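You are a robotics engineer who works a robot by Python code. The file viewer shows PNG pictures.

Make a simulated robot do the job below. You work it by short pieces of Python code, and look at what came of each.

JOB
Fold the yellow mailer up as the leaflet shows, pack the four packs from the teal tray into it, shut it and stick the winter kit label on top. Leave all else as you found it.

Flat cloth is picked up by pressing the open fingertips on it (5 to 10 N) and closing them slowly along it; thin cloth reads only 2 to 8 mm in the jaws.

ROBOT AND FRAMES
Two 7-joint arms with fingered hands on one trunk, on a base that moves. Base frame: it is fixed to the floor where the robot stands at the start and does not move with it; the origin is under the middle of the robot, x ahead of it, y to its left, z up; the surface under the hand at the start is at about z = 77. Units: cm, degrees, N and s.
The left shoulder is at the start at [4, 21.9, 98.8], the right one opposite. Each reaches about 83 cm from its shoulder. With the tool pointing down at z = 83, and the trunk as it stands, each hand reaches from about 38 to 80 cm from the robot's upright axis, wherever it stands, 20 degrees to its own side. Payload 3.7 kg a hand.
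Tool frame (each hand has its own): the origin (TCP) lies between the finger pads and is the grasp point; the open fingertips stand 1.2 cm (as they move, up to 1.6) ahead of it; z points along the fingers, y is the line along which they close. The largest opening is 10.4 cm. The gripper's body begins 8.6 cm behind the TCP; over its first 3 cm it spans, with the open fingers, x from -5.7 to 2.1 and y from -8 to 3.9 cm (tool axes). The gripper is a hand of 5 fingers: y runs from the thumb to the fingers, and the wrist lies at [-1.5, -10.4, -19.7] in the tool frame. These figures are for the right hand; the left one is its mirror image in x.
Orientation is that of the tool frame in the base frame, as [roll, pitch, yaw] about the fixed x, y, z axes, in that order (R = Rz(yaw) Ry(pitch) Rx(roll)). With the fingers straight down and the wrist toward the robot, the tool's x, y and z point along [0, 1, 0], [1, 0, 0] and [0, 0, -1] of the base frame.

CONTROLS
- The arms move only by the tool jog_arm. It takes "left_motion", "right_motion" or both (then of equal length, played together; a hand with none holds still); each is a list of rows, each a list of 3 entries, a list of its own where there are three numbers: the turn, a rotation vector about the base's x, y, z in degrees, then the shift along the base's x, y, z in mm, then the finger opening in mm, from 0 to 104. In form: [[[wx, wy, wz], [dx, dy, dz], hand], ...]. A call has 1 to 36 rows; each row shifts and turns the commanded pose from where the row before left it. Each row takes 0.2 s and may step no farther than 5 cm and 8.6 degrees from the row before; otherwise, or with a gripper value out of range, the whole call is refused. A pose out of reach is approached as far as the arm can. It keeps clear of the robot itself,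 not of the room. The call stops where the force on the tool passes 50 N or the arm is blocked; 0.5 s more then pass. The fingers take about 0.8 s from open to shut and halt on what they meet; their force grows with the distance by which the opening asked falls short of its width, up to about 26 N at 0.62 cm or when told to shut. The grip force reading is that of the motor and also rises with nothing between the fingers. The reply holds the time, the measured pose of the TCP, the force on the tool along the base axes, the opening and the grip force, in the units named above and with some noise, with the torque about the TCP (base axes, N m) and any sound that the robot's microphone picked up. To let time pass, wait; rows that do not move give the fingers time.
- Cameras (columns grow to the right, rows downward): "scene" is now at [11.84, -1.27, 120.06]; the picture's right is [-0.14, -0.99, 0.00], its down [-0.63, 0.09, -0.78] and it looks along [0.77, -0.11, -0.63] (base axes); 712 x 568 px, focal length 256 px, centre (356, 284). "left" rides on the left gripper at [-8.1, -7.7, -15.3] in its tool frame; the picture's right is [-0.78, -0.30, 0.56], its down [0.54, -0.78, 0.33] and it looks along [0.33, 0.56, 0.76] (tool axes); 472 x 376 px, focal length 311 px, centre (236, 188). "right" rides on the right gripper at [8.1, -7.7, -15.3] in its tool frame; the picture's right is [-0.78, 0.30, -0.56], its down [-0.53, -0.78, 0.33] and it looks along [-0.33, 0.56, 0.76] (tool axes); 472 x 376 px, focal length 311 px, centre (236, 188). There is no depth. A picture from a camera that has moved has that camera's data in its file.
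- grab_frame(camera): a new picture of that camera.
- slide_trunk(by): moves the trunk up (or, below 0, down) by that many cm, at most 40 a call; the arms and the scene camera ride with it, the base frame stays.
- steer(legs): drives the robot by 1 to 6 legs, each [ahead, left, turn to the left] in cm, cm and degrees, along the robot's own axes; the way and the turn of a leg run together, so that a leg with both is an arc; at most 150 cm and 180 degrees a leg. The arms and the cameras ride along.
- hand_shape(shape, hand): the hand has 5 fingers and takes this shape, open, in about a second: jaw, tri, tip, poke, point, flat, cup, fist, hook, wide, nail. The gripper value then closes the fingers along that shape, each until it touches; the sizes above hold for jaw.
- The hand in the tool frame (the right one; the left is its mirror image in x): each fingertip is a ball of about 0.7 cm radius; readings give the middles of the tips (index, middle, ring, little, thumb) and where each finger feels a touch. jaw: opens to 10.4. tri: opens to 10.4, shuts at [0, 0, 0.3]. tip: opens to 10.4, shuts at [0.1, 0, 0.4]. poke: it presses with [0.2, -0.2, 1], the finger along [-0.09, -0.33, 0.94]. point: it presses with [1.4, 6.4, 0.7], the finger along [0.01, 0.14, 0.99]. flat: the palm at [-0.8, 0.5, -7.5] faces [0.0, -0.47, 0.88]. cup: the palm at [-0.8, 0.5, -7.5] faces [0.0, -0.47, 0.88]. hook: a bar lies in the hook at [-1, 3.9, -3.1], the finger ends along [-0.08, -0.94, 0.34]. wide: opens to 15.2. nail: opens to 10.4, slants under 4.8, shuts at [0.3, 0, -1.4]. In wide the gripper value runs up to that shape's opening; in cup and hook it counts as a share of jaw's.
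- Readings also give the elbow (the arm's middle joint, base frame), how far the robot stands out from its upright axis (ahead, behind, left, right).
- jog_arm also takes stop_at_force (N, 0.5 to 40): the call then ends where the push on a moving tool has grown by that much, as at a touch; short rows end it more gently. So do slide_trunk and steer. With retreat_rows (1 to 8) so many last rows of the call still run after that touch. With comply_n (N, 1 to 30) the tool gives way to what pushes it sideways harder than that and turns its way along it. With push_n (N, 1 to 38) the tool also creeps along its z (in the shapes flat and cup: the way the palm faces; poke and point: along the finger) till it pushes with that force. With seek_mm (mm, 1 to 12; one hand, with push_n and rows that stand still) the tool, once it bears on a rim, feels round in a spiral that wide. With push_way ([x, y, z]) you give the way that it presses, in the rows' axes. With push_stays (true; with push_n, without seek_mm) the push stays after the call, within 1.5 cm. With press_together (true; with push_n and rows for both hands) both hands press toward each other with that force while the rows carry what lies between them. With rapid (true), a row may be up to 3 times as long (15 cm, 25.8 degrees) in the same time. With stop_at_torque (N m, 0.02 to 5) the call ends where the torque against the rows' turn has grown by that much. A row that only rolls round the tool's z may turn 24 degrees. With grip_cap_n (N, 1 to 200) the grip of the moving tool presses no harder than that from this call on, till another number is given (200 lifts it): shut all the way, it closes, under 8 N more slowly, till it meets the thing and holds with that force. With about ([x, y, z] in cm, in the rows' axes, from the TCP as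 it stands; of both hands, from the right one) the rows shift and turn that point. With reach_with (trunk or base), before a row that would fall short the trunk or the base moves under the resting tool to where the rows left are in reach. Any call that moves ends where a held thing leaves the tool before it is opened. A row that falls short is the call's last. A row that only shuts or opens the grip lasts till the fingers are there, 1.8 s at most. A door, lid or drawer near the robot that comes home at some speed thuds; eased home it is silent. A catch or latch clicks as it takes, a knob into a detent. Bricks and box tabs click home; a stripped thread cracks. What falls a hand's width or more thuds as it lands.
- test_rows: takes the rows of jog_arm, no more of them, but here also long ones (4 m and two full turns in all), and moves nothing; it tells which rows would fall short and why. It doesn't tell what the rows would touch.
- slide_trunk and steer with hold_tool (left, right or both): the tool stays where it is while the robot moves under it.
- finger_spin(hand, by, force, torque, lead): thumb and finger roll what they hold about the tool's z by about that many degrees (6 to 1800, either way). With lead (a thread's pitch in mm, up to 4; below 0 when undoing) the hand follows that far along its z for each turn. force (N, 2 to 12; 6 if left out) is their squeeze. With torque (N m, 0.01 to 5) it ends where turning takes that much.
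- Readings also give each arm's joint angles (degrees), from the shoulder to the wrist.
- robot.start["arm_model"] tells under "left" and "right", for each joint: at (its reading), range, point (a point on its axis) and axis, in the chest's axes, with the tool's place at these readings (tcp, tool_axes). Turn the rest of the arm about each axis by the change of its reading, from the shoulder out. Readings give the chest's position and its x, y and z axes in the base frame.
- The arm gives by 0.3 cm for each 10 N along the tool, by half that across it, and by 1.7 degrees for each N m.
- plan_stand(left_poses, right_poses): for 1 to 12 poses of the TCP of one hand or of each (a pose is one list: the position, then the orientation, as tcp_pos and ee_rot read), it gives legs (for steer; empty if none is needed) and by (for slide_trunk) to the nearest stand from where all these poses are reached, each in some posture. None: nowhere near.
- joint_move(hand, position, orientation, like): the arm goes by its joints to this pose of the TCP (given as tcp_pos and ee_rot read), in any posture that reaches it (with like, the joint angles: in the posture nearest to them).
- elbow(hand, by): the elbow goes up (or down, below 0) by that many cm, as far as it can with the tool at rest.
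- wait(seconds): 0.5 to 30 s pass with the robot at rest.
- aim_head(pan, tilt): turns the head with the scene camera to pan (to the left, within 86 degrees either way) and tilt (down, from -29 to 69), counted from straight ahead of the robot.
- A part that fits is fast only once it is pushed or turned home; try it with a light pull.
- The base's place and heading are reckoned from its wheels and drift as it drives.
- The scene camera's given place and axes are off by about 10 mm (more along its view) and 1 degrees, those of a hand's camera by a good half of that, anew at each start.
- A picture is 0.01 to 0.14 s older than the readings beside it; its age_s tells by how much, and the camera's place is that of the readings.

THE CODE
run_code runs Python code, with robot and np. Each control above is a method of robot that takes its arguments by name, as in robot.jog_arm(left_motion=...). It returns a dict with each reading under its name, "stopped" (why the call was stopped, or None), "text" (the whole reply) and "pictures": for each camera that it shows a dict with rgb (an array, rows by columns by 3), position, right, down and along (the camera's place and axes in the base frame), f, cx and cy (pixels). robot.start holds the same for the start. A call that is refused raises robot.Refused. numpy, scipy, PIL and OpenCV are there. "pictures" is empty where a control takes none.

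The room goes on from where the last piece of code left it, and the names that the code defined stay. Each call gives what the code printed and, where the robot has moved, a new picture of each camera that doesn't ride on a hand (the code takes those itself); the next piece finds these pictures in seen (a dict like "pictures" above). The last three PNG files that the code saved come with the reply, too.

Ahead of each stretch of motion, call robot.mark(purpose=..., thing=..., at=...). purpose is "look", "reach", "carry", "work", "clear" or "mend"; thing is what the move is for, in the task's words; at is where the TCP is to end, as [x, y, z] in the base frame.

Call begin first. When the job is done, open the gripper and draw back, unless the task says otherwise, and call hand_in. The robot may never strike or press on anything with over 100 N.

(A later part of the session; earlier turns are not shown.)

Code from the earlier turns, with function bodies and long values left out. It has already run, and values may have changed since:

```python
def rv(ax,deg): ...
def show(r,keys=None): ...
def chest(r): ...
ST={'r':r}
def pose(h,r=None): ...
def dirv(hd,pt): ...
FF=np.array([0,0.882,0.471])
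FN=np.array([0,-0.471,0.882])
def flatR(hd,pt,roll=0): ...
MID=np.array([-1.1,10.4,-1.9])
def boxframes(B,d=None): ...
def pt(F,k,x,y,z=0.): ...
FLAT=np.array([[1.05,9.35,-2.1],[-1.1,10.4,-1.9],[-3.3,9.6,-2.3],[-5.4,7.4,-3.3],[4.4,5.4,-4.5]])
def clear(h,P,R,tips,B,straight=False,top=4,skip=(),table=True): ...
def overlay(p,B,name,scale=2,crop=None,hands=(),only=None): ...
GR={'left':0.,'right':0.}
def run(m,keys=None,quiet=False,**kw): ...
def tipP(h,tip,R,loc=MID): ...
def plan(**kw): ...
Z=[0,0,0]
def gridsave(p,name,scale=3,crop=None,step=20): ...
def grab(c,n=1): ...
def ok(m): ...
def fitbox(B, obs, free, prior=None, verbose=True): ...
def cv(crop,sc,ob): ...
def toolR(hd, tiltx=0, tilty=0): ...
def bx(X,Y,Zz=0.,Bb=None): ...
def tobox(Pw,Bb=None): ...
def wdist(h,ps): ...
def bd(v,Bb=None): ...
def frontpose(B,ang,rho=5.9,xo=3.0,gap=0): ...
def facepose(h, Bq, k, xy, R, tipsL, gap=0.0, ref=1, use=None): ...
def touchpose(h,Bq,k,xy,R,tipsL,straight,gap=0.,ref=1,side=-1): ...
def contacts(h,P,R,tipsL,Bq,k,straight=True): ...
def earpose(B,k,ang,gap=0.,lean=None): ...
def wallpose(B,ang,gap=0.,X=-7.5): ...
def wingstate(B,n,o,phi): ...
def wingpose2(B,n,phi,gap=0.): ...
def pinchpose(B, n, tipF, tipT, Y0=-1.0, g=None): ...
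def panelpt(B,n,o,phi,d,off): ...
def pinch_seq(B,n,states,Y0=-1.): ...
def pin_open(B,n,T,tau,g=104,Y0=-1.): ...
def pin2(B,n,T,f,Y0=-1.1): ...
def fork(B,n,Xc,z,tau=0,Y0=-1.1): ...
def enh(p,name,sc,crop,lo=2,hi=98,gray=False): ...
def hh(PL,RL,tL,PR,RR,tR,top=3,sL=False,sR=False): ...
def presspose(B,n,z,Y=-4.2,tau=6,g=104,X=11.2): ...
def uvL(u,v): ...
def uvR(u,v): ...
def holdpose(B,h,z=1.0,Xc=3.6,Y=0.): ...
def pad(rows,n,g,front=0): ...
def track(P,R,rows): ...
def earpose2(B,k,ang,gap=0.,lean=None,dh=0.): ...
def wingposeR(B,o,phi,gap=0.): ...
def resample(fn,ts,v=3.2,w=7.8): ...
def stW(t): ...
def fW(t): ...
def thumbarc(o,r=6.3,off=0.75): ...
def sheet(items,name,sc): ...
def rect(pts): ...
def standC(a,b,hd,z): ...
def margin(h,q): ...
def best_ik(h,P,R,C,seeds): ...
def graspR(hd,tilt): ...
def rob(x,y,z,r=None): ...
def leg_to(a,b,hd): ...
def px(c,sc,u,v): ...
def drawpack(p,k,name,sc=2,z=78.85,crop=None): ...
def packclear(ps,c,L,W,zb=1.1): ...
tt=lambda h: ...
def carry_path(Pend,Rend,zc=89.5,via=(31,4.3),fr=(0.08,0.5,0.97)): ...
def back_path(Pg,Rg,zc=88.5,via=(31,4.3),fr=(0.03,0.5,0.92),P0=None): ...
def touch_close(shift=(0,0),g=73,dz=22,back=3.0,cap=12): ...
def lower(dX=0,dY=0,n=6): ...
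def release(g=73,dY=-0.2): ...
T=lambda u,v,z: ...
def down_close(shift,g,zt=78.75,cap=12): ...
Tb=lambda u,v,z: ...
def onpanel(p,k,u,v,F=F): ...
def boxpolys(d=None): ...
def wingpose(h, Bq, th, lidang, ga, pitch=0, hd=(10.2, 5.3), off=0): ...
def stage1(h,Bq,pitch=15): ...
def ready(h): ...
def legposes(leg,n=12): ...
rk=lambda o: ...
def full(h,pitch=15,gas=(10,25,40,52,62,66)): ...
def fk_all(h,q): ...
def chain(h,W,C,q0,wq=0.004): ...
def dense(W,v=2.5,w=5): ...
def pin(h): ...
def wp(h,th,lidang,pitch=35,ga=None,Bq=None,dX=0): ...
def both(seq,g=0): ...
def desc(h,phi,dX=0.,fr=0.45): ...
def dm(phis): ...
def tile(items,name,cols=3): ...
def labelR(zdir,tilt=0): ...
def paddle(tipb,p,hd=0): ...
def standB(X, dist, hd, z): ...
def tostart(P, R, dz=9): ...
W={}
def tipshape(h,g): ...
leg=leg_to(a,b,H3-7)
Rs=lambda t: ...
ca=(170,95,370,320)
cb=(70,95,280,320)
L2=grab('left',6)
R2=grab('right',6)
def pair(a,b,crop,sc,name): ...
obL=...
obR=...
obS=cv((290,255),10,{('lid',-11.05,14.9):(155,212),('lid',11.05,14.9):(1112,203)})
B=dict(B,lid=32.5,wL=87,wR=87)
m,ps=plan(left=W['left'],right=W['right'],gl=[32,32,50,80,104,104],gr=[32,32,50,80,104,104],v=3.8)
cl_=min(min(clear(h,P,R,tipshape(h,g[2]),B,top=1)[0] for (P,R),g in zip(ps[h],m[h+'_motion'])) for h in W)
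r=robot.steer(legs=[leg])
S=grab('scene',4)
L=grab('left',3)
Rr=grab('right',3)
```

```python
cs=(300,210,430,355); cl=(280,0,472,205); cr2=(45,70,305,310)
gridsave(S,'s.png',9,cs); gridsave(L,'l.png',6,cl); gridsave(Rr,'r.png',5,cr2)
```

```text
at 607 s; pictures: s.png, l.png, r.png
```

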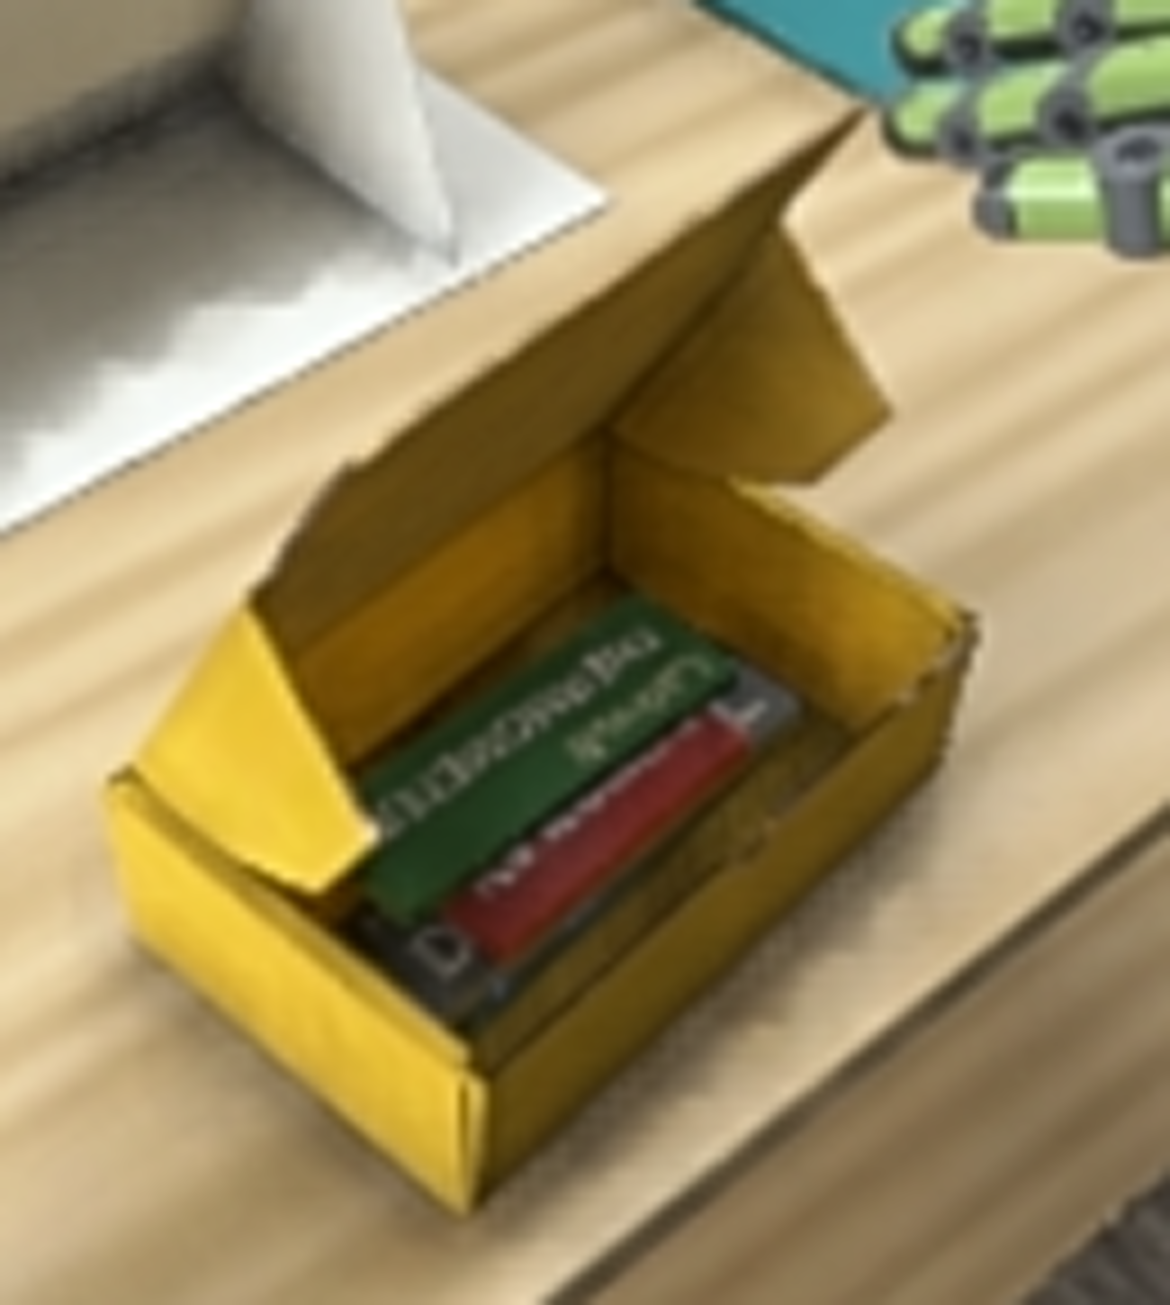

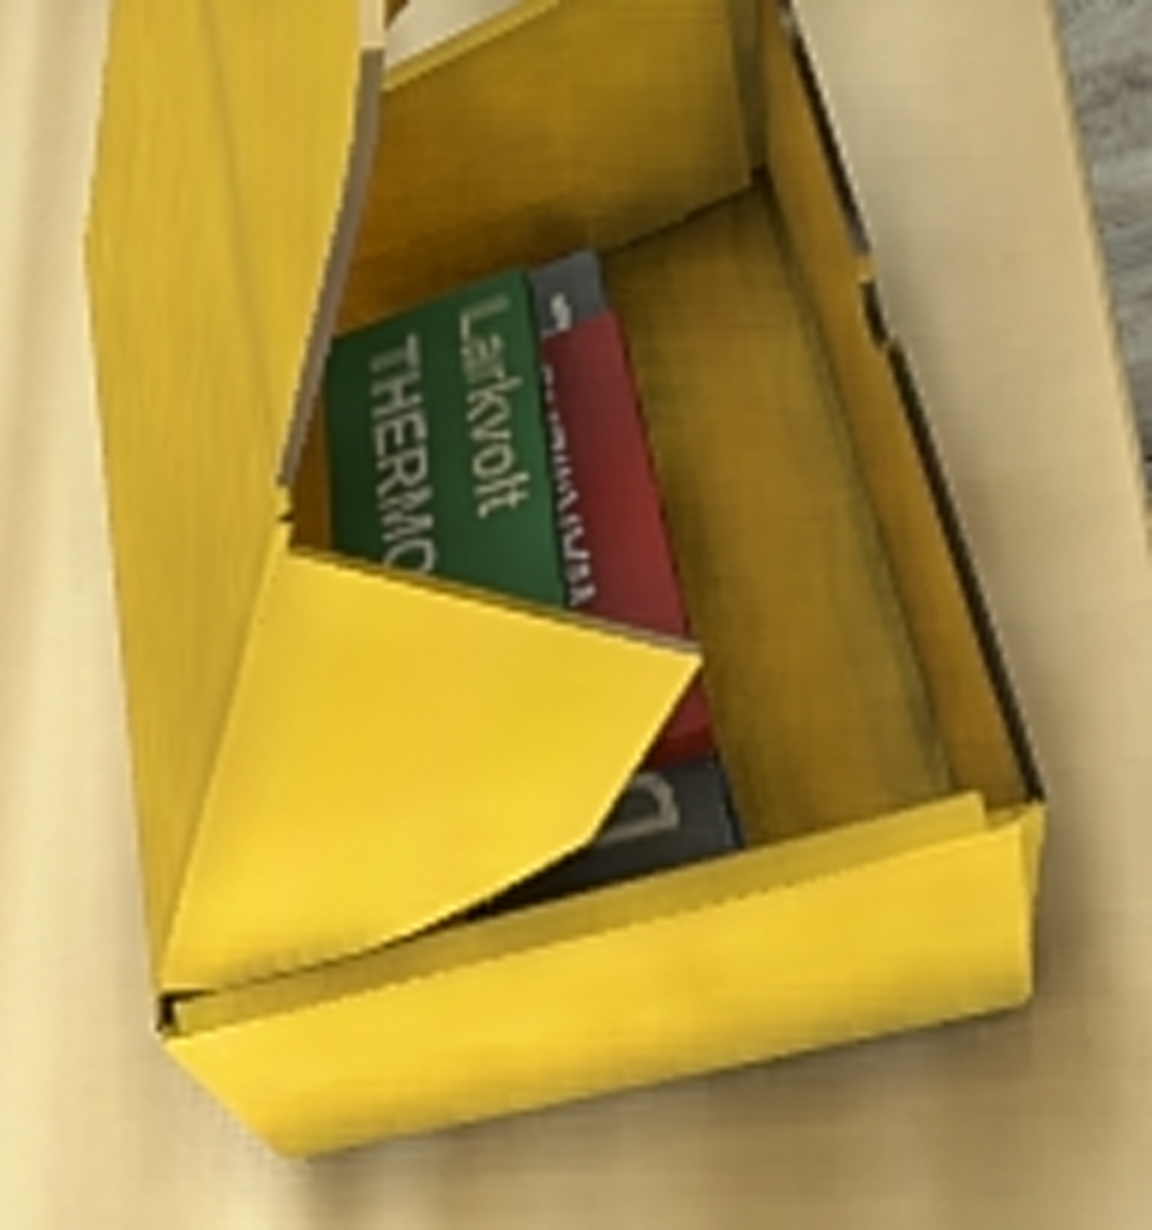

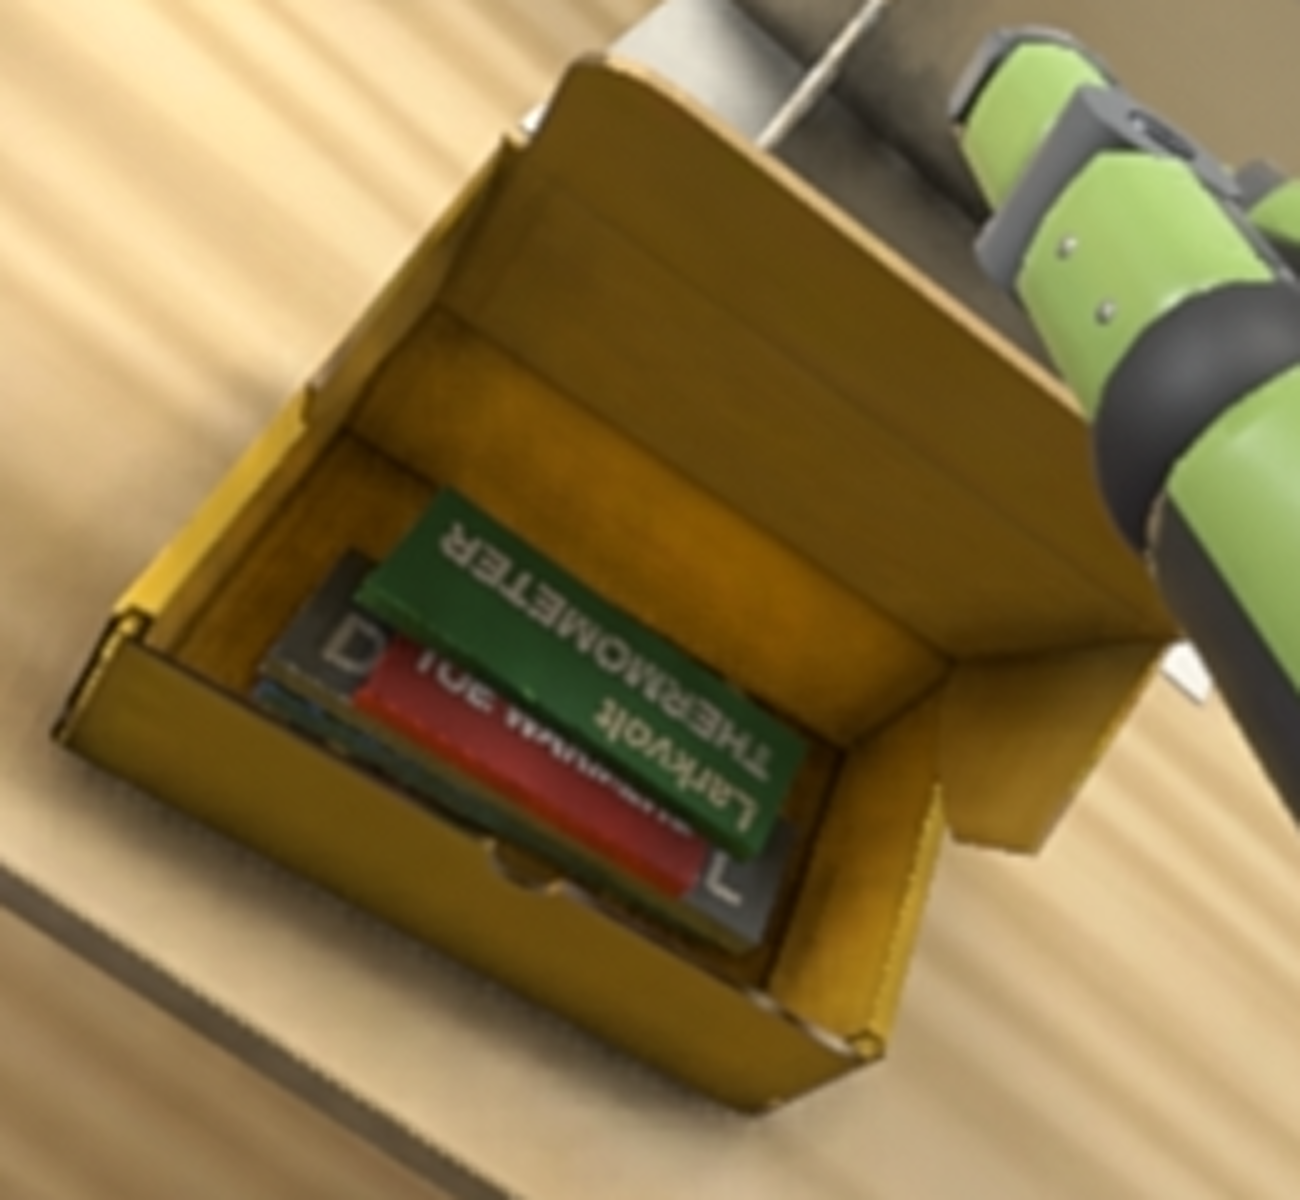

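```python
oS=cv(cs,9,{('base',-11.95,-7.8):(467,1218),('base',-11.95,7.8):(132,940),('base',11.95,-7.8):(938,765),('front',11.8,7.7):(485,1080),('front',-11.8,7.7):(975,633),('wL',11.55,6.75):(378,832),('wR',-11.55,6.75):(892,412),('wL',6.2,6.75):(318,892),('wR',-6.2,6.75):(815,482),('lid',-11.05,14.9):(255,593)})
oL=cv(cl,6,{('base',-11.95,-7.8):(1030,1000),('base',-11.95,7.8):(285,1158),('front',11.8,7.7):(1042,803),('wL',11.55,6.75):(700,652),('wL',6.2,6.75):(592,840),('lid',-11.05,14.9):(286,518),('back',-11.8,8):(162,1030)})
oR=cv(cr2,5,{('base',-11.95,-7.8):(58,740),('base',11.95,-7.8):(755,1113),('front',11.8,7.7):(122,635),('front',-11.8,7.7):(880,1058),('wR',-11.55,6.75):(1035,853),('wR',-6.2,6.75):(953,838),('lid',-11.05,14.9):(505,138)})
Bold=dict(B)
B=fitbox(B,[(S,oS),(L,oL),(Rr,oR)],['x','y','z','yaw','back','front','lid','wL','wR'])
overlay(S,B,'s.png',8,cs); overlay(L,B,'l.png',5,cl); overlay(Rr,B,'r.png',4,cr2)
Sst3=S
c,Rc=chest(ST['r']); print(tobox(c),tobox(pose('left')[0]),tobox(pose('right')[0]+pose('right')[1]@MID),ST['r']['right_fingertips'])
```

```text
{'x': 60.85, 'y': -5.32, 'z': 77.22, 'yaw': -75.64, 'back': 92.5, 'front': 86.96, 'lid': 26.17, 'wL': 86.66, 'wR': 86.87} res [0.8 0.  0.3 0.5 0.5 0.5 0.  0.8 0.4 0.2 0.4 1.  0.6 0.3 0.  0.3 0.8 0.4 0.1 0.2 1.8 1.6 1.2 0.7 1.4 0.3 0.3 0.1 1.  0.4 1.2 0.9 0.7 0.8 1.1 1.1 0.9
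 0.2 1.1 0.4 1.  0.2 0.7 0.5 0.8 0.1 0.9 1.4]
[-44.78 -39.66  44.26] [-26.19   5.67  28.39] [ -0.58 -10.63  36.61] [[1.21, 9.4, -2.04], [-1.08, 10.52, -1.93], [-3.35, 9.74, -2.41], [-5.47, 7.65, -3.72], [3.99, 5.56, -4.64]]
at 607 s; pictures: s.png, l.png, r.png
```

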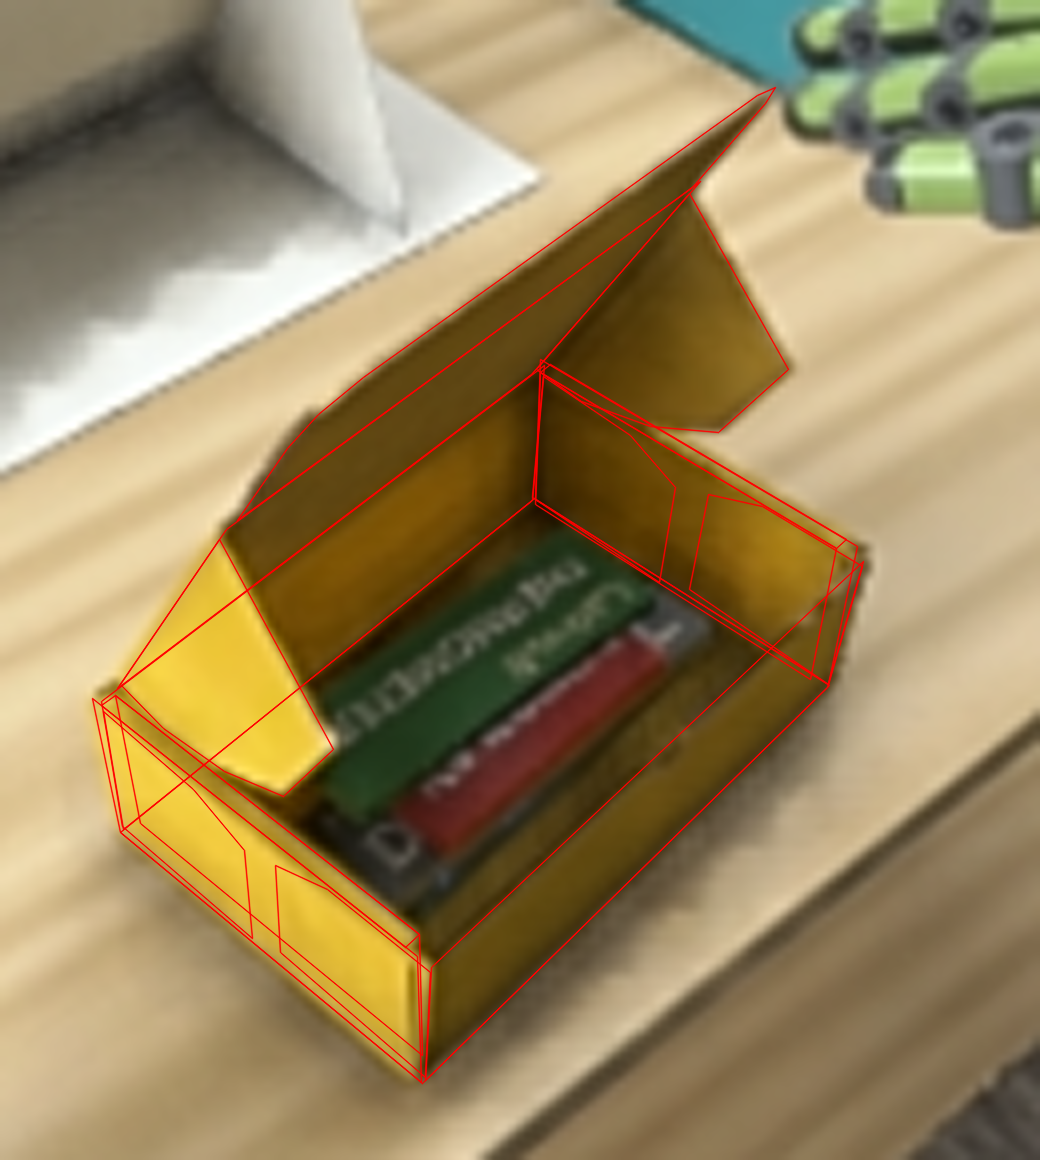

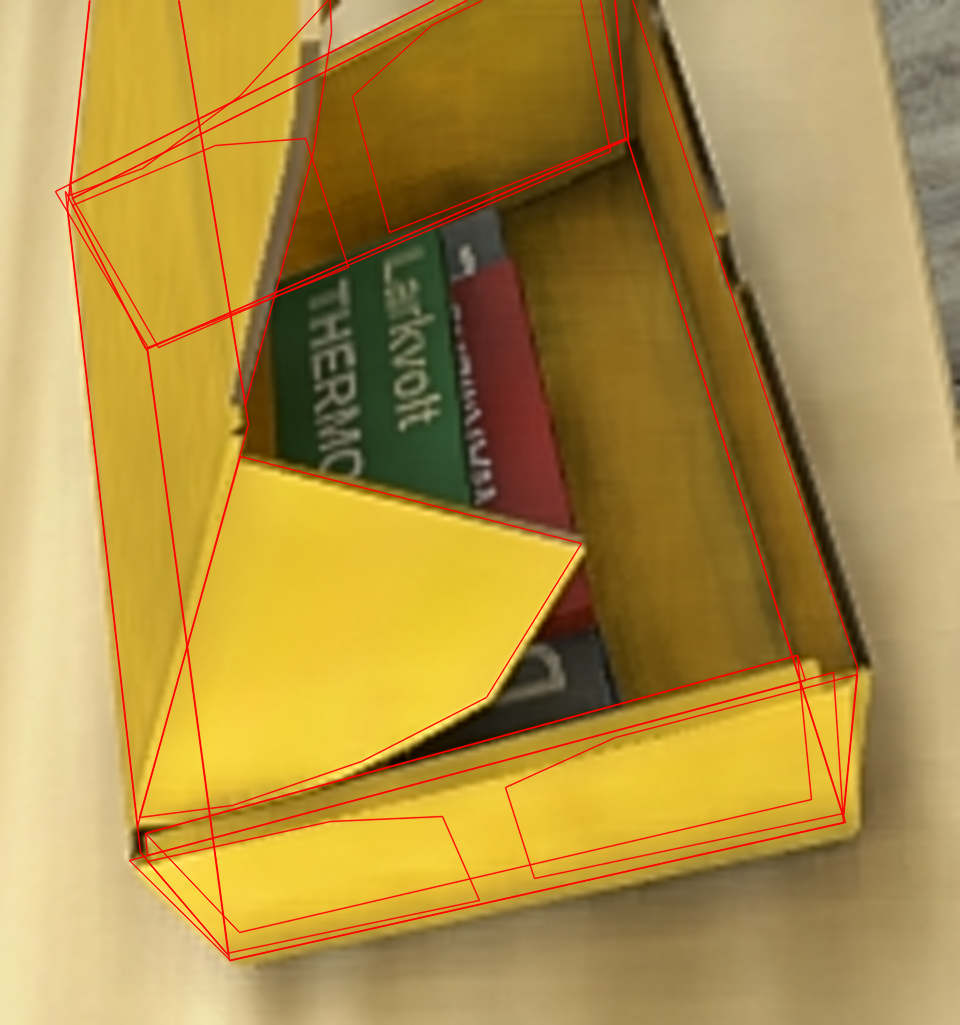

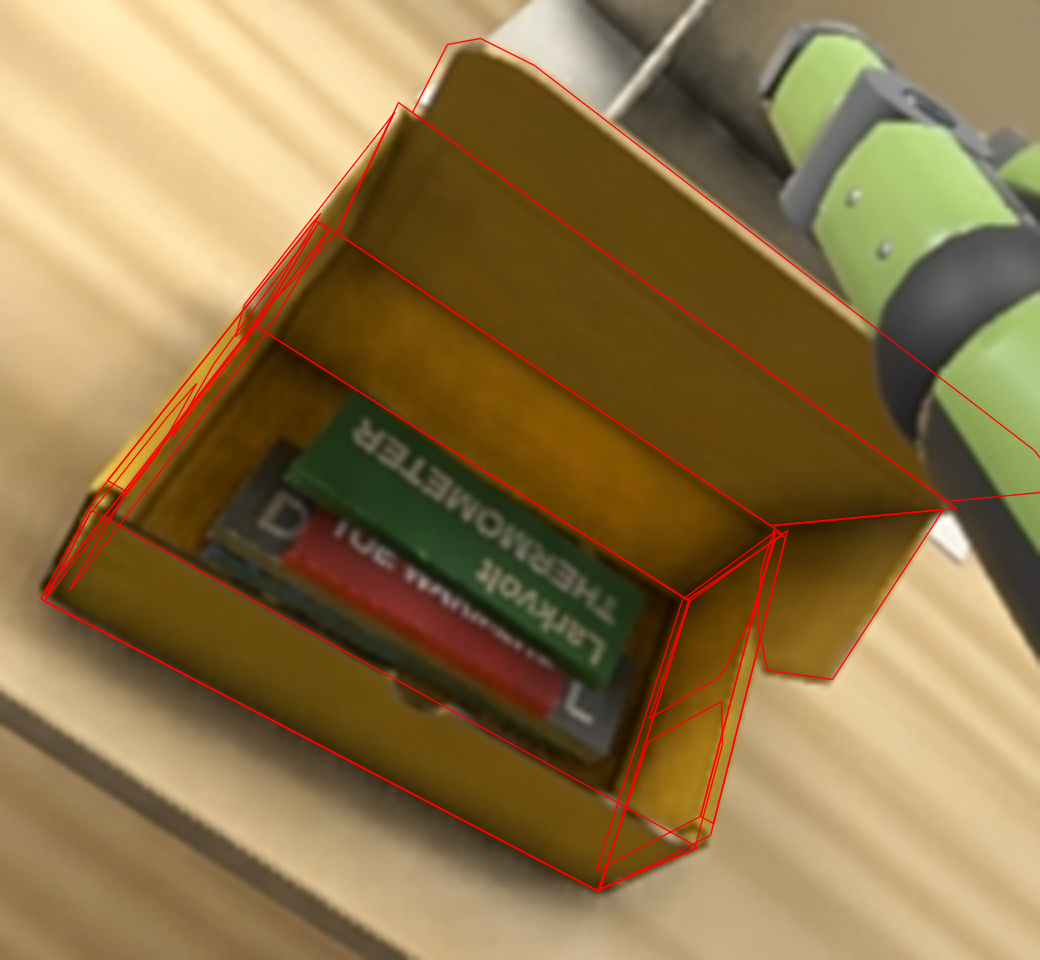

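```python
B=dict(B,back=91,lid=28,flap=0)
robot.mark(purpose='reach',thing='back wall (to steady it) and tuck flap',at=bx(-3,8.9,6.3).round(1).tolist())
r=robot.slide_trunk(by=-9); ST['r']=r
FT=tt('right'); MIDr=np.array([-1.09,10.45,-1.92])
def Bs(phi,al): return dict(B,lid=phi-(B['back']-90),flap=al)
def flapP(phi,al,p=None,e=2.2,X0=-2,gap=0.):
    F=boxframes(Bs(phi,al)); eps=phi+al-90
    if p is None: p=min(eps+50,30)
    R=flatR(B['yaw']+90,p); f=R@FF; n=R@FN
    if eps<=p: tip=pt(F,'flap',X0,7.1,-0.14)+f*e-n*(0.74+gap)
    else: tip=pt(F,'flap',X0,7.1-e-0.7*np.radians(eps-p),-0.14-0.7-gap)
    return tipP('right',tip,R,MIDr)
PATH=[(29,0),(35,5),(42,9),(47,15),(50,25),(52,40),(53,55),(55,70),(56,85),(58,97)]
for a in PATH:
    P,R=flapP(*a); print(a,tobox(P+R@MIDr).round(1),tobox(pt(boxframes(Bs(*a)),'flap',0,7.1)).round(1),clear('right',P,R,FLAT,Bs(*a),True,top=3))
Rstop=rv(bd([1,0,0]),-15)@toolR(B['yaw'])
print(tobox(B and bx(0,0,0)+Rstop@np.array([0,0,-10]))-[0,0,0])
Pstop=bx(-3,8.95,6.5)
WL=[(bx(-16,14,15),Rstop),(bx(-5,12.5,11),Rstop),(Pstop+bd([0,0.9,1.2]),Rstop),(Pstop,Rstop)]
m,ps=plan(left=WL,right=[flapP(29,0,gap=3.0,e=0.5),flapP(29,0,gap=1.2)],gl=104,gr=104,v=3.0)
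print([clear('left',P,R,tipshape('left',104),B,top=1)[0] for P,R in ps['left']]); print([clear('right',P,R,FLAT,B,True,top=1)[0] for P,R in ps['right']])
print(hh(*ps['left'][-1],tipshape('left',104),*ps['right'][-1],FLAT,sR=True),wdist('left',ps['left']))
print(robot.test_rows(**m)['text'][:300])
m2,ps2=plan(right=[flapP(29,0,gap=1.2)]+[flapP(*a) for a in PATH],gr=104); print(robot.test_rows(**m2)['text'][:300])
```

```text
(29, 0) [-2.  -0.6 27.6] [-0.  -3.  27.2] [(-0.2, 'flap', 'idx'), (5.9, 'lid', 'midtip'), (9.5, 'wL', 'idxtip')]
(35, 5) [-2.  -3.1 26.5] [ 0.  -5.4 25.6] [(-0.2, 'flap', 'idx'), (5.9, 'lid', 'midtip'), (9.5, 'wL', 'idxtip')]
(42, 9) [-2.  -5.7 24.8] [ 0.  -7.8 23.5] [(-0.2, 'flap', 'idx'), (5.9, 'lid', 'midtip'), (9.5, 'wL', 'idxtip')]
(47, 15) [-2.  -7.7 23.1] [-0.  -9.5 21.5] [(-0.2, 'flap', 'idx'), (5.9, 'lid', 'midtip'), (9.5, 'wL', 'idxtip')]
(50, 25) [-2.  -9.  21.3] [ -0.  -10.6  19.4] [(-0.2, 'flap', 'idx'), (5.7, 'lid', 'midtip'), (9.4, 'wL', 'idxtip')]
(52, 40) [-2.  -9.6 18.8] [ -0.  -11.2  16.9] [(-0.1, 'flap', 'idx'), (5.0, 'lid', 'midtip'), (9.1, 'wL', 'idxtip')]
(53, 55) [-2.  -9.5 16.6] [  0.  -11.   14.8] [(-0.1, 'flap', 'idx'), (4.5, 'lid', 'midtip'), (7.4, 'front', 'idx')]
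(55, 70) [-2.  -9.  14.5] [ -0.  -10.4  12.5] [(-0.2, 'flap', 'idxtip'), (4.2, 'lid', 'midtip'), (5.2, 'front', 'idx')]
(56, 85) [-2.  -8.3 13.3] [-0.  -9.2 10.8] [(0.0, 'flap', 'midtip'), (3.8, 'front', 'idx'), (4.0, 'lid', 'midtip')]
(58, 97) [-2.  -7.6 12.2] [-0.  -8.   9.5] [(0.0, 'flap', 'midtip'), (2.6, 'front', 'idx'), (3.8, 'lid', 'midtip')]
[-0.    2.59  9.66]
[(9.5, 'lid', 'idxtip'), (9.0, 'lid', 'idxtip'), (8.7, 'lid', 'idxtip'), (8.4, 'lid', 'idxtip'), (7.9, 'lid', 'idxtip'), (7.3, 'lid', 'idxtip'), (6.5, 'lid', 'idxtip'), (5.6, 'lid', 'idxtip'), (4.5, 'back', 'idxtip'), (2.3, 'back', 'idxtip'), (0.4, 'back', 'idxtip')]
[(5.7, 'flap', 'midtip'), (4.6, 'flap', 'midtip'), (3.7, 'flap', 'midtip'), (3.1, 'flap', 'midtip'), (2.7, 'flap', 'midtip'), (2.5, 'flap', 'midtip'), (2.6, 'flap', 'midtip'), (2.6, 'flap', 'idxtip'), (2.7, 'flap', 'idxtip'), (2.1, 'flap', 'idxtip'), (1.0, 'flap', 'idx')]
[(7.2, 'cam', 'idxtip'), (8.3, 'cam', 'idx'), (8.4, 'cam', 'midtip')] [36. 41. 45. 49. 52. 53. 55. 57. 58. 58. 58.]
every row is in reach
left fingertips at the last pose, as now bent (base frame): [[70.1, -5.4, 83.2], [70.8, 0.7, 87.9], [72.5, 1.5, 88.4], [73.7, 1.9, 88.6], [67.4, 5.5, 83.4]]
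right fingertips at the last pose, as now bent (base frame): [[58.3, -1.5, 105.8], [60.1, -3.3, 106.0], [59.8, -5.7, 106.
every row is in reach
right fingertips at the last pose, as now bent (base frame): [[51.6, -3.2, 88.5], [53.0, -5.1, 89.5], [52.7, -7.5, 89.1], [51.1, -10.2, 87.9], [46.8, -1.4, 86.7]]
at 609 s; pictures: scene
```

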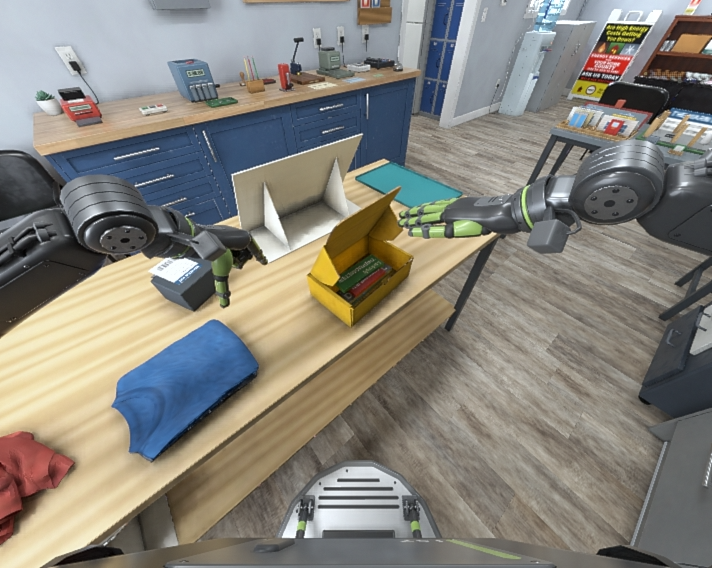

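```python
for ro in (4.5,-4.5):
    R=flatR(B['yaw']+90,0,ro); print(ro,(FT@R.T)[:,2].round(2))
RO=[ro for ro in (4.5,-4.5) if abs((FT@flatR(0,0,ro).T)[0,2]-(FT@flatR(0,0,ro).T)[2,2])<0.2][0]
def flapP(phi,al,p=None,e=2.4,X0=-2,gap=0.):
    F=boxframes(Bs(phi,al)); eps=phi+al-90
    if p is None: p=min(eps+50,30)
    R=flatR(B['yaw']+90,p,RO); f=dirv(B['yaw']+90,p); n=dirv(B['yaw']+90,p-90)
    if eps<=p: tip=pt(F,'flap',X0,7.1,-0.14)+f*e-n*(0.9+gap)
    else: tip=pt(F,'flap',X0,7.1-e-0.7*np.radians(eps-p),-0.14-0.7-gap)
    return tipP('right',tip,R,MIDr)
m,ps=plan(left=WL,right=[flapP(29,0,gap=3.0,e=0.5),flapP(29,0,gap=1.1)],gl=104,gr=104,v=3.0)
if ok(m): r=run(m)
S=grab('scene',3); L=grab('left',2); Rr=grab('right',2); cs=(280,160,470,340)
overlay(S,B,'s.png',7,cs,only=('lid','flap')); overlay(L,B,'l.png',2,only=('back','lid')); overlay(Rr,B,'r.png',2,only=('flap','lid','front'))
```

```text
4.5 [6.31 6.55 6.43 6.43 7.  ]
-4.5 [6.14 6.72 6.96 7.29 6.38]
time: 614.5 | left_tcp_pos: [68.86, -0.32, 83.62] | left_ee_rot: [-179.9, 15.2, 14.4] | left_ft_force: [0.7, 0.5, 0.1] | left_moment: [0.02, -0.01, 0.02] | left_gripper_width: 9.56 | left_finger_force: 0.1 | left_joint angles: [68.2, 17.3, -58.2, 47.7, 84.2, -62.5, -19.7] | right_tcp_pos: [50.67, -4.03, 101.14] | right_ee_rot: [163.1, -4.5, 103.7] | right_ft_force: [0.3, 0.1, 0.4] | right_moment: [0.01, -0.03, -0.01] | right_gripper_width: 0.0 | right_finger_force: 0.2 | right_joint angles: [100.3, 47.4, -94.0, 110.6, 80.8, -38.8, 26.4] | left joints allow a turn about the tool's z of: [20.0, -80.0] | right joints allow a turn about the tool's z of: [150.0, -180.0] | robot x, y, heading: [11.21, 28.43, -32.8] | chest position: [11.35, 28.07, 112.36] | stops so far: 1, the hardest at 53 N
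at 616 s; pictures: scene, s.png, l.png, r.png
```

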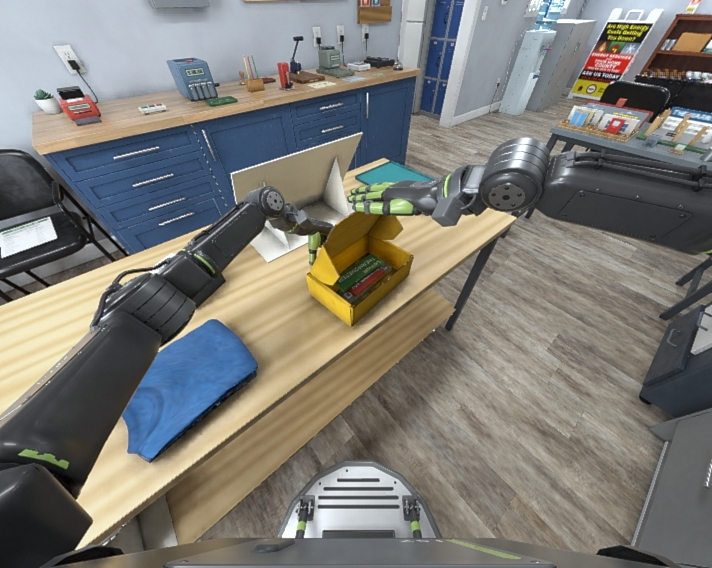

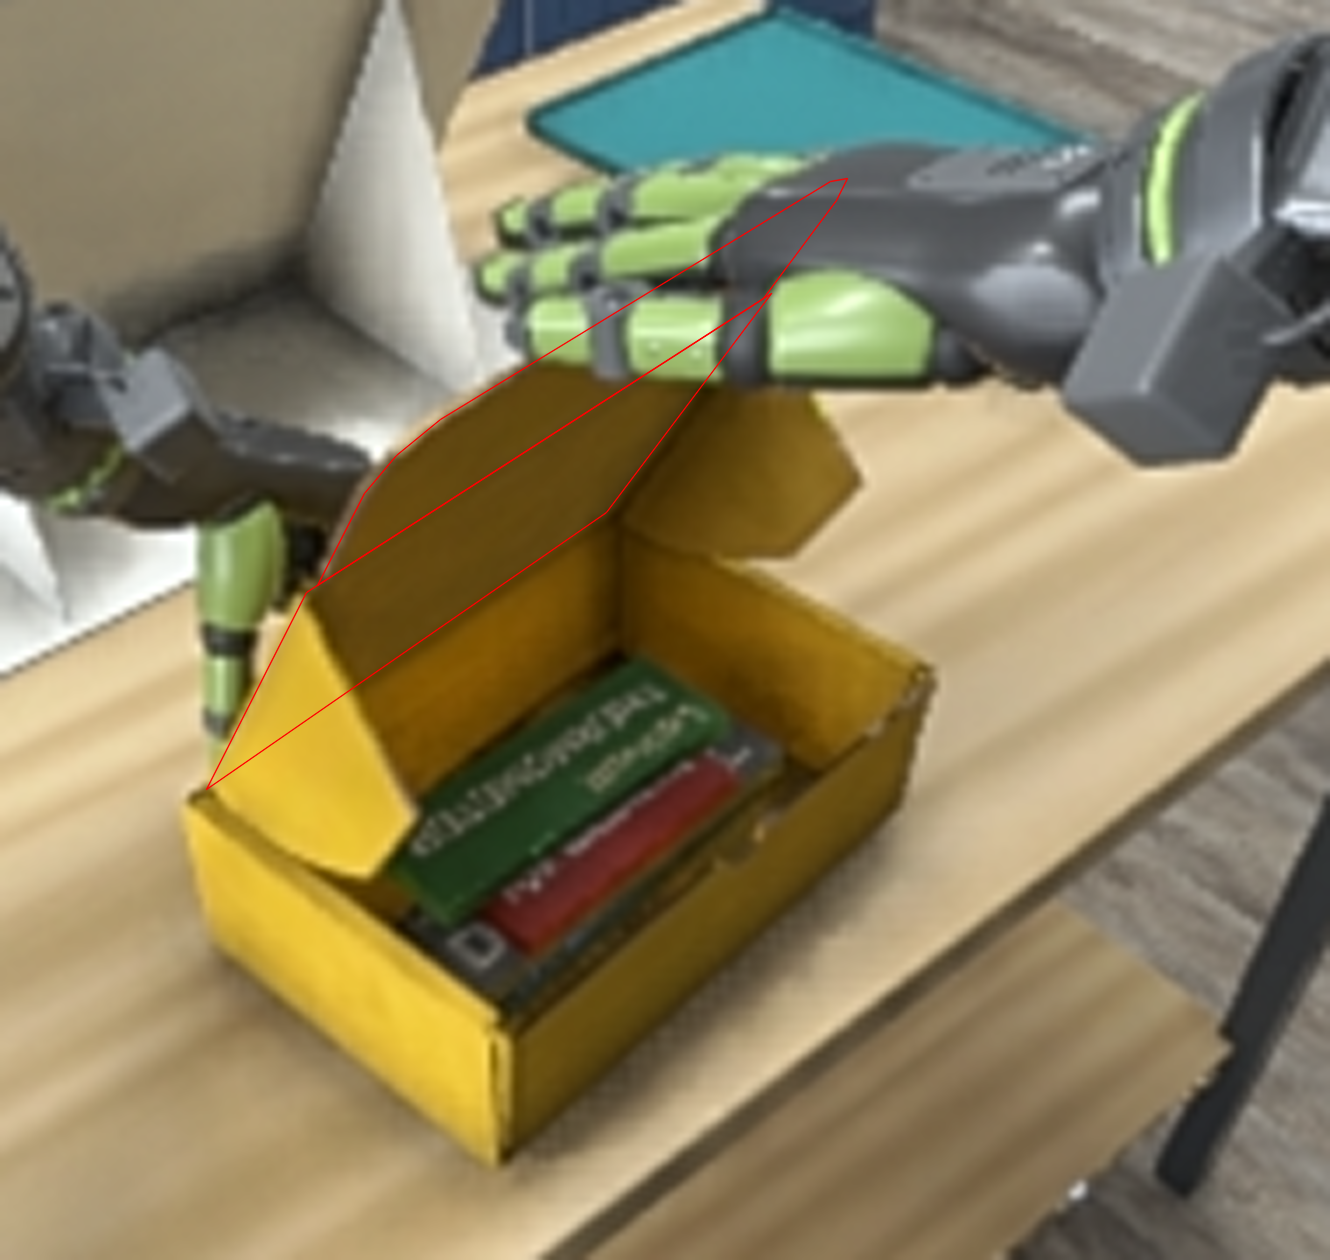

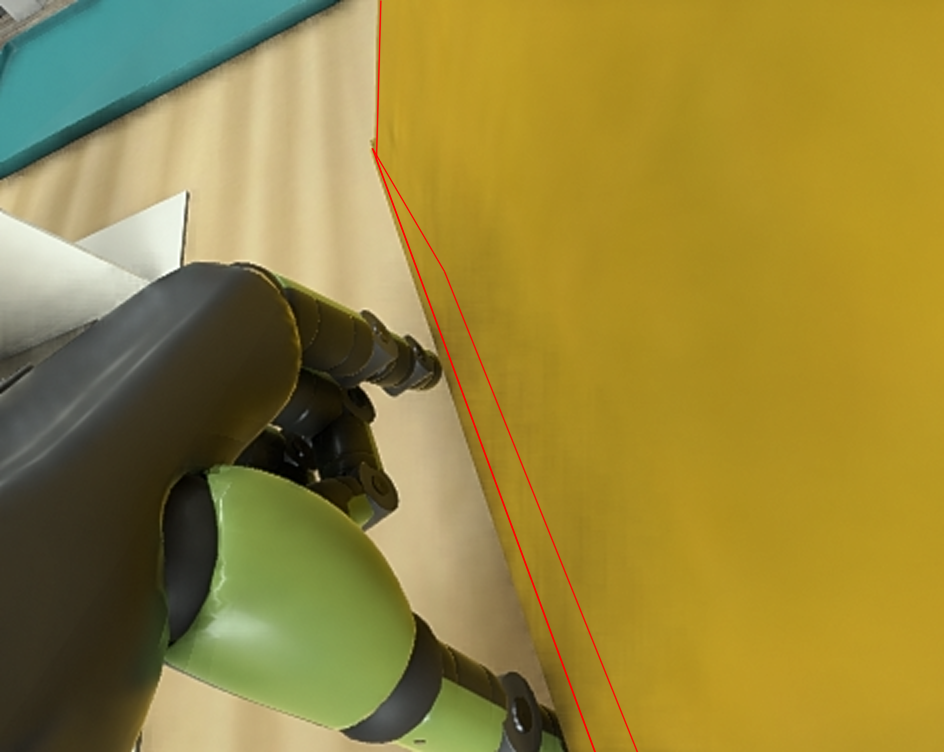

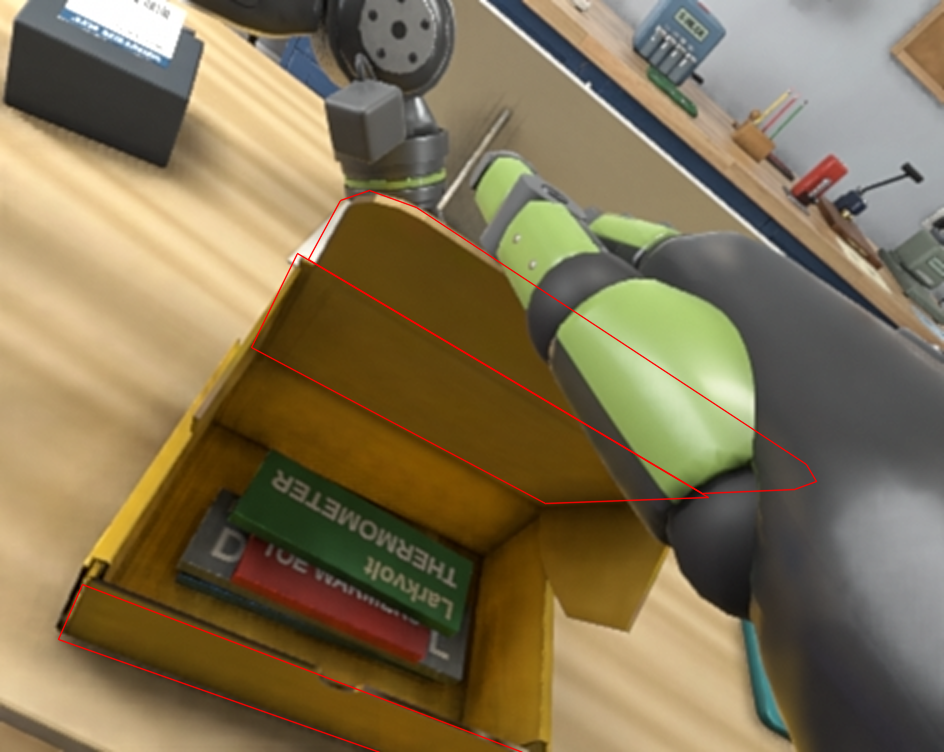

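```python
robot.mark(purpose='work',thing='tuck flap: fold in',at=flapP(58,97)[0].round(1).tolist())
def flapgo(seq,F=14,**kw):
    ps_=[flapP(*a,**kw) if not isinstance(a,dict) else flapP(**a) for a in seq]
    m,ps=plan(right=ps_,gr=104,v=1.2,w=5)
    if not ok(m): return
    m['right_motion']+= [[Z,Z,104]]*2
    r=run(m,keys=['left','right'],stop_at_force=F); P,R=pose('right'); print('tip',tobox(P+R@tt('right')[1]).round(2),'F',(np.array(r['right_ft_force'])@rv([0,0,1],B['yaw'])).round(1),r['right_fingertips'])
    return r
def look3(Bq,only=('lid','flap','front')):
    global S,L,Rr
    S=grab('scene',3); L=grab('left',2); Rr=grab('right',2)
    overlay(S,Bq,'s.png',8,(285,180,455,340),only=only); overlay(L,Bq,'l.png',2,only=only); overlay(Rr,Bq,'r.png',2,only=only)
r=flapgo([(29,0),(35,5),(42,9),(47,15)]); look3(Bs(47,15))
```

```text
time: 620.9 | left_tcp_pos: [68.82, -0.34, 83.63] | left_ee_rot: [-179.9, 15.2, 14.4] | left_ft_force: [-0.7, 0.4, -0.5] | left_mean force: [0.09, 0.35, 0.27] | left_moment: [0.01, 0.02, -0.01] | left_gripper_width: 9.56 | left_finger_force: 0.0 | left_joint angles: [67.8, 17.0, -58.2, 46.8, 84.3, -62.1, -20.4] | right_tcp_pos: [47.53, -5.15, 91.58] | right_ee_rot: [129.6, -4.2, 106.0] | right_ft_force: [-0.6, 0.1, 1.5] | right_mean force: [-0.41, -0.18, 1.83] | right_moment: [-0.02, -0.12, -0.02] | right_gripper_width: 0.0 | right_finger_force: 0.1 | right_touch: [-, -, [-3.28, 9.19, -2.3], -, -] | right_joint angles: [34.1, 55.9, -55.2, 115.3, 15.8, -1.6, 46.7] | right joints allow a turn about the tool's z of: [120.0, -270.0] | robot x, y, heading: [11.21, 28.43, -32.8] | chest position: [11.32, 28.04, 112.88] | stops so far: 1, the hardest at 53 N
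tip [-1.86 -7.59 23.59] F [-0.2 -0.6  1.5] [[1.15, 9.68, -2.49], [-1.08, 10.52, -1.93], [-3.3, 9.88, -2.45], [-5.47, 7.65, -3.72], [3.99, 5.56, -4.64]]
at 622 s; pictures: scene, s.png, l.png, r.png
```

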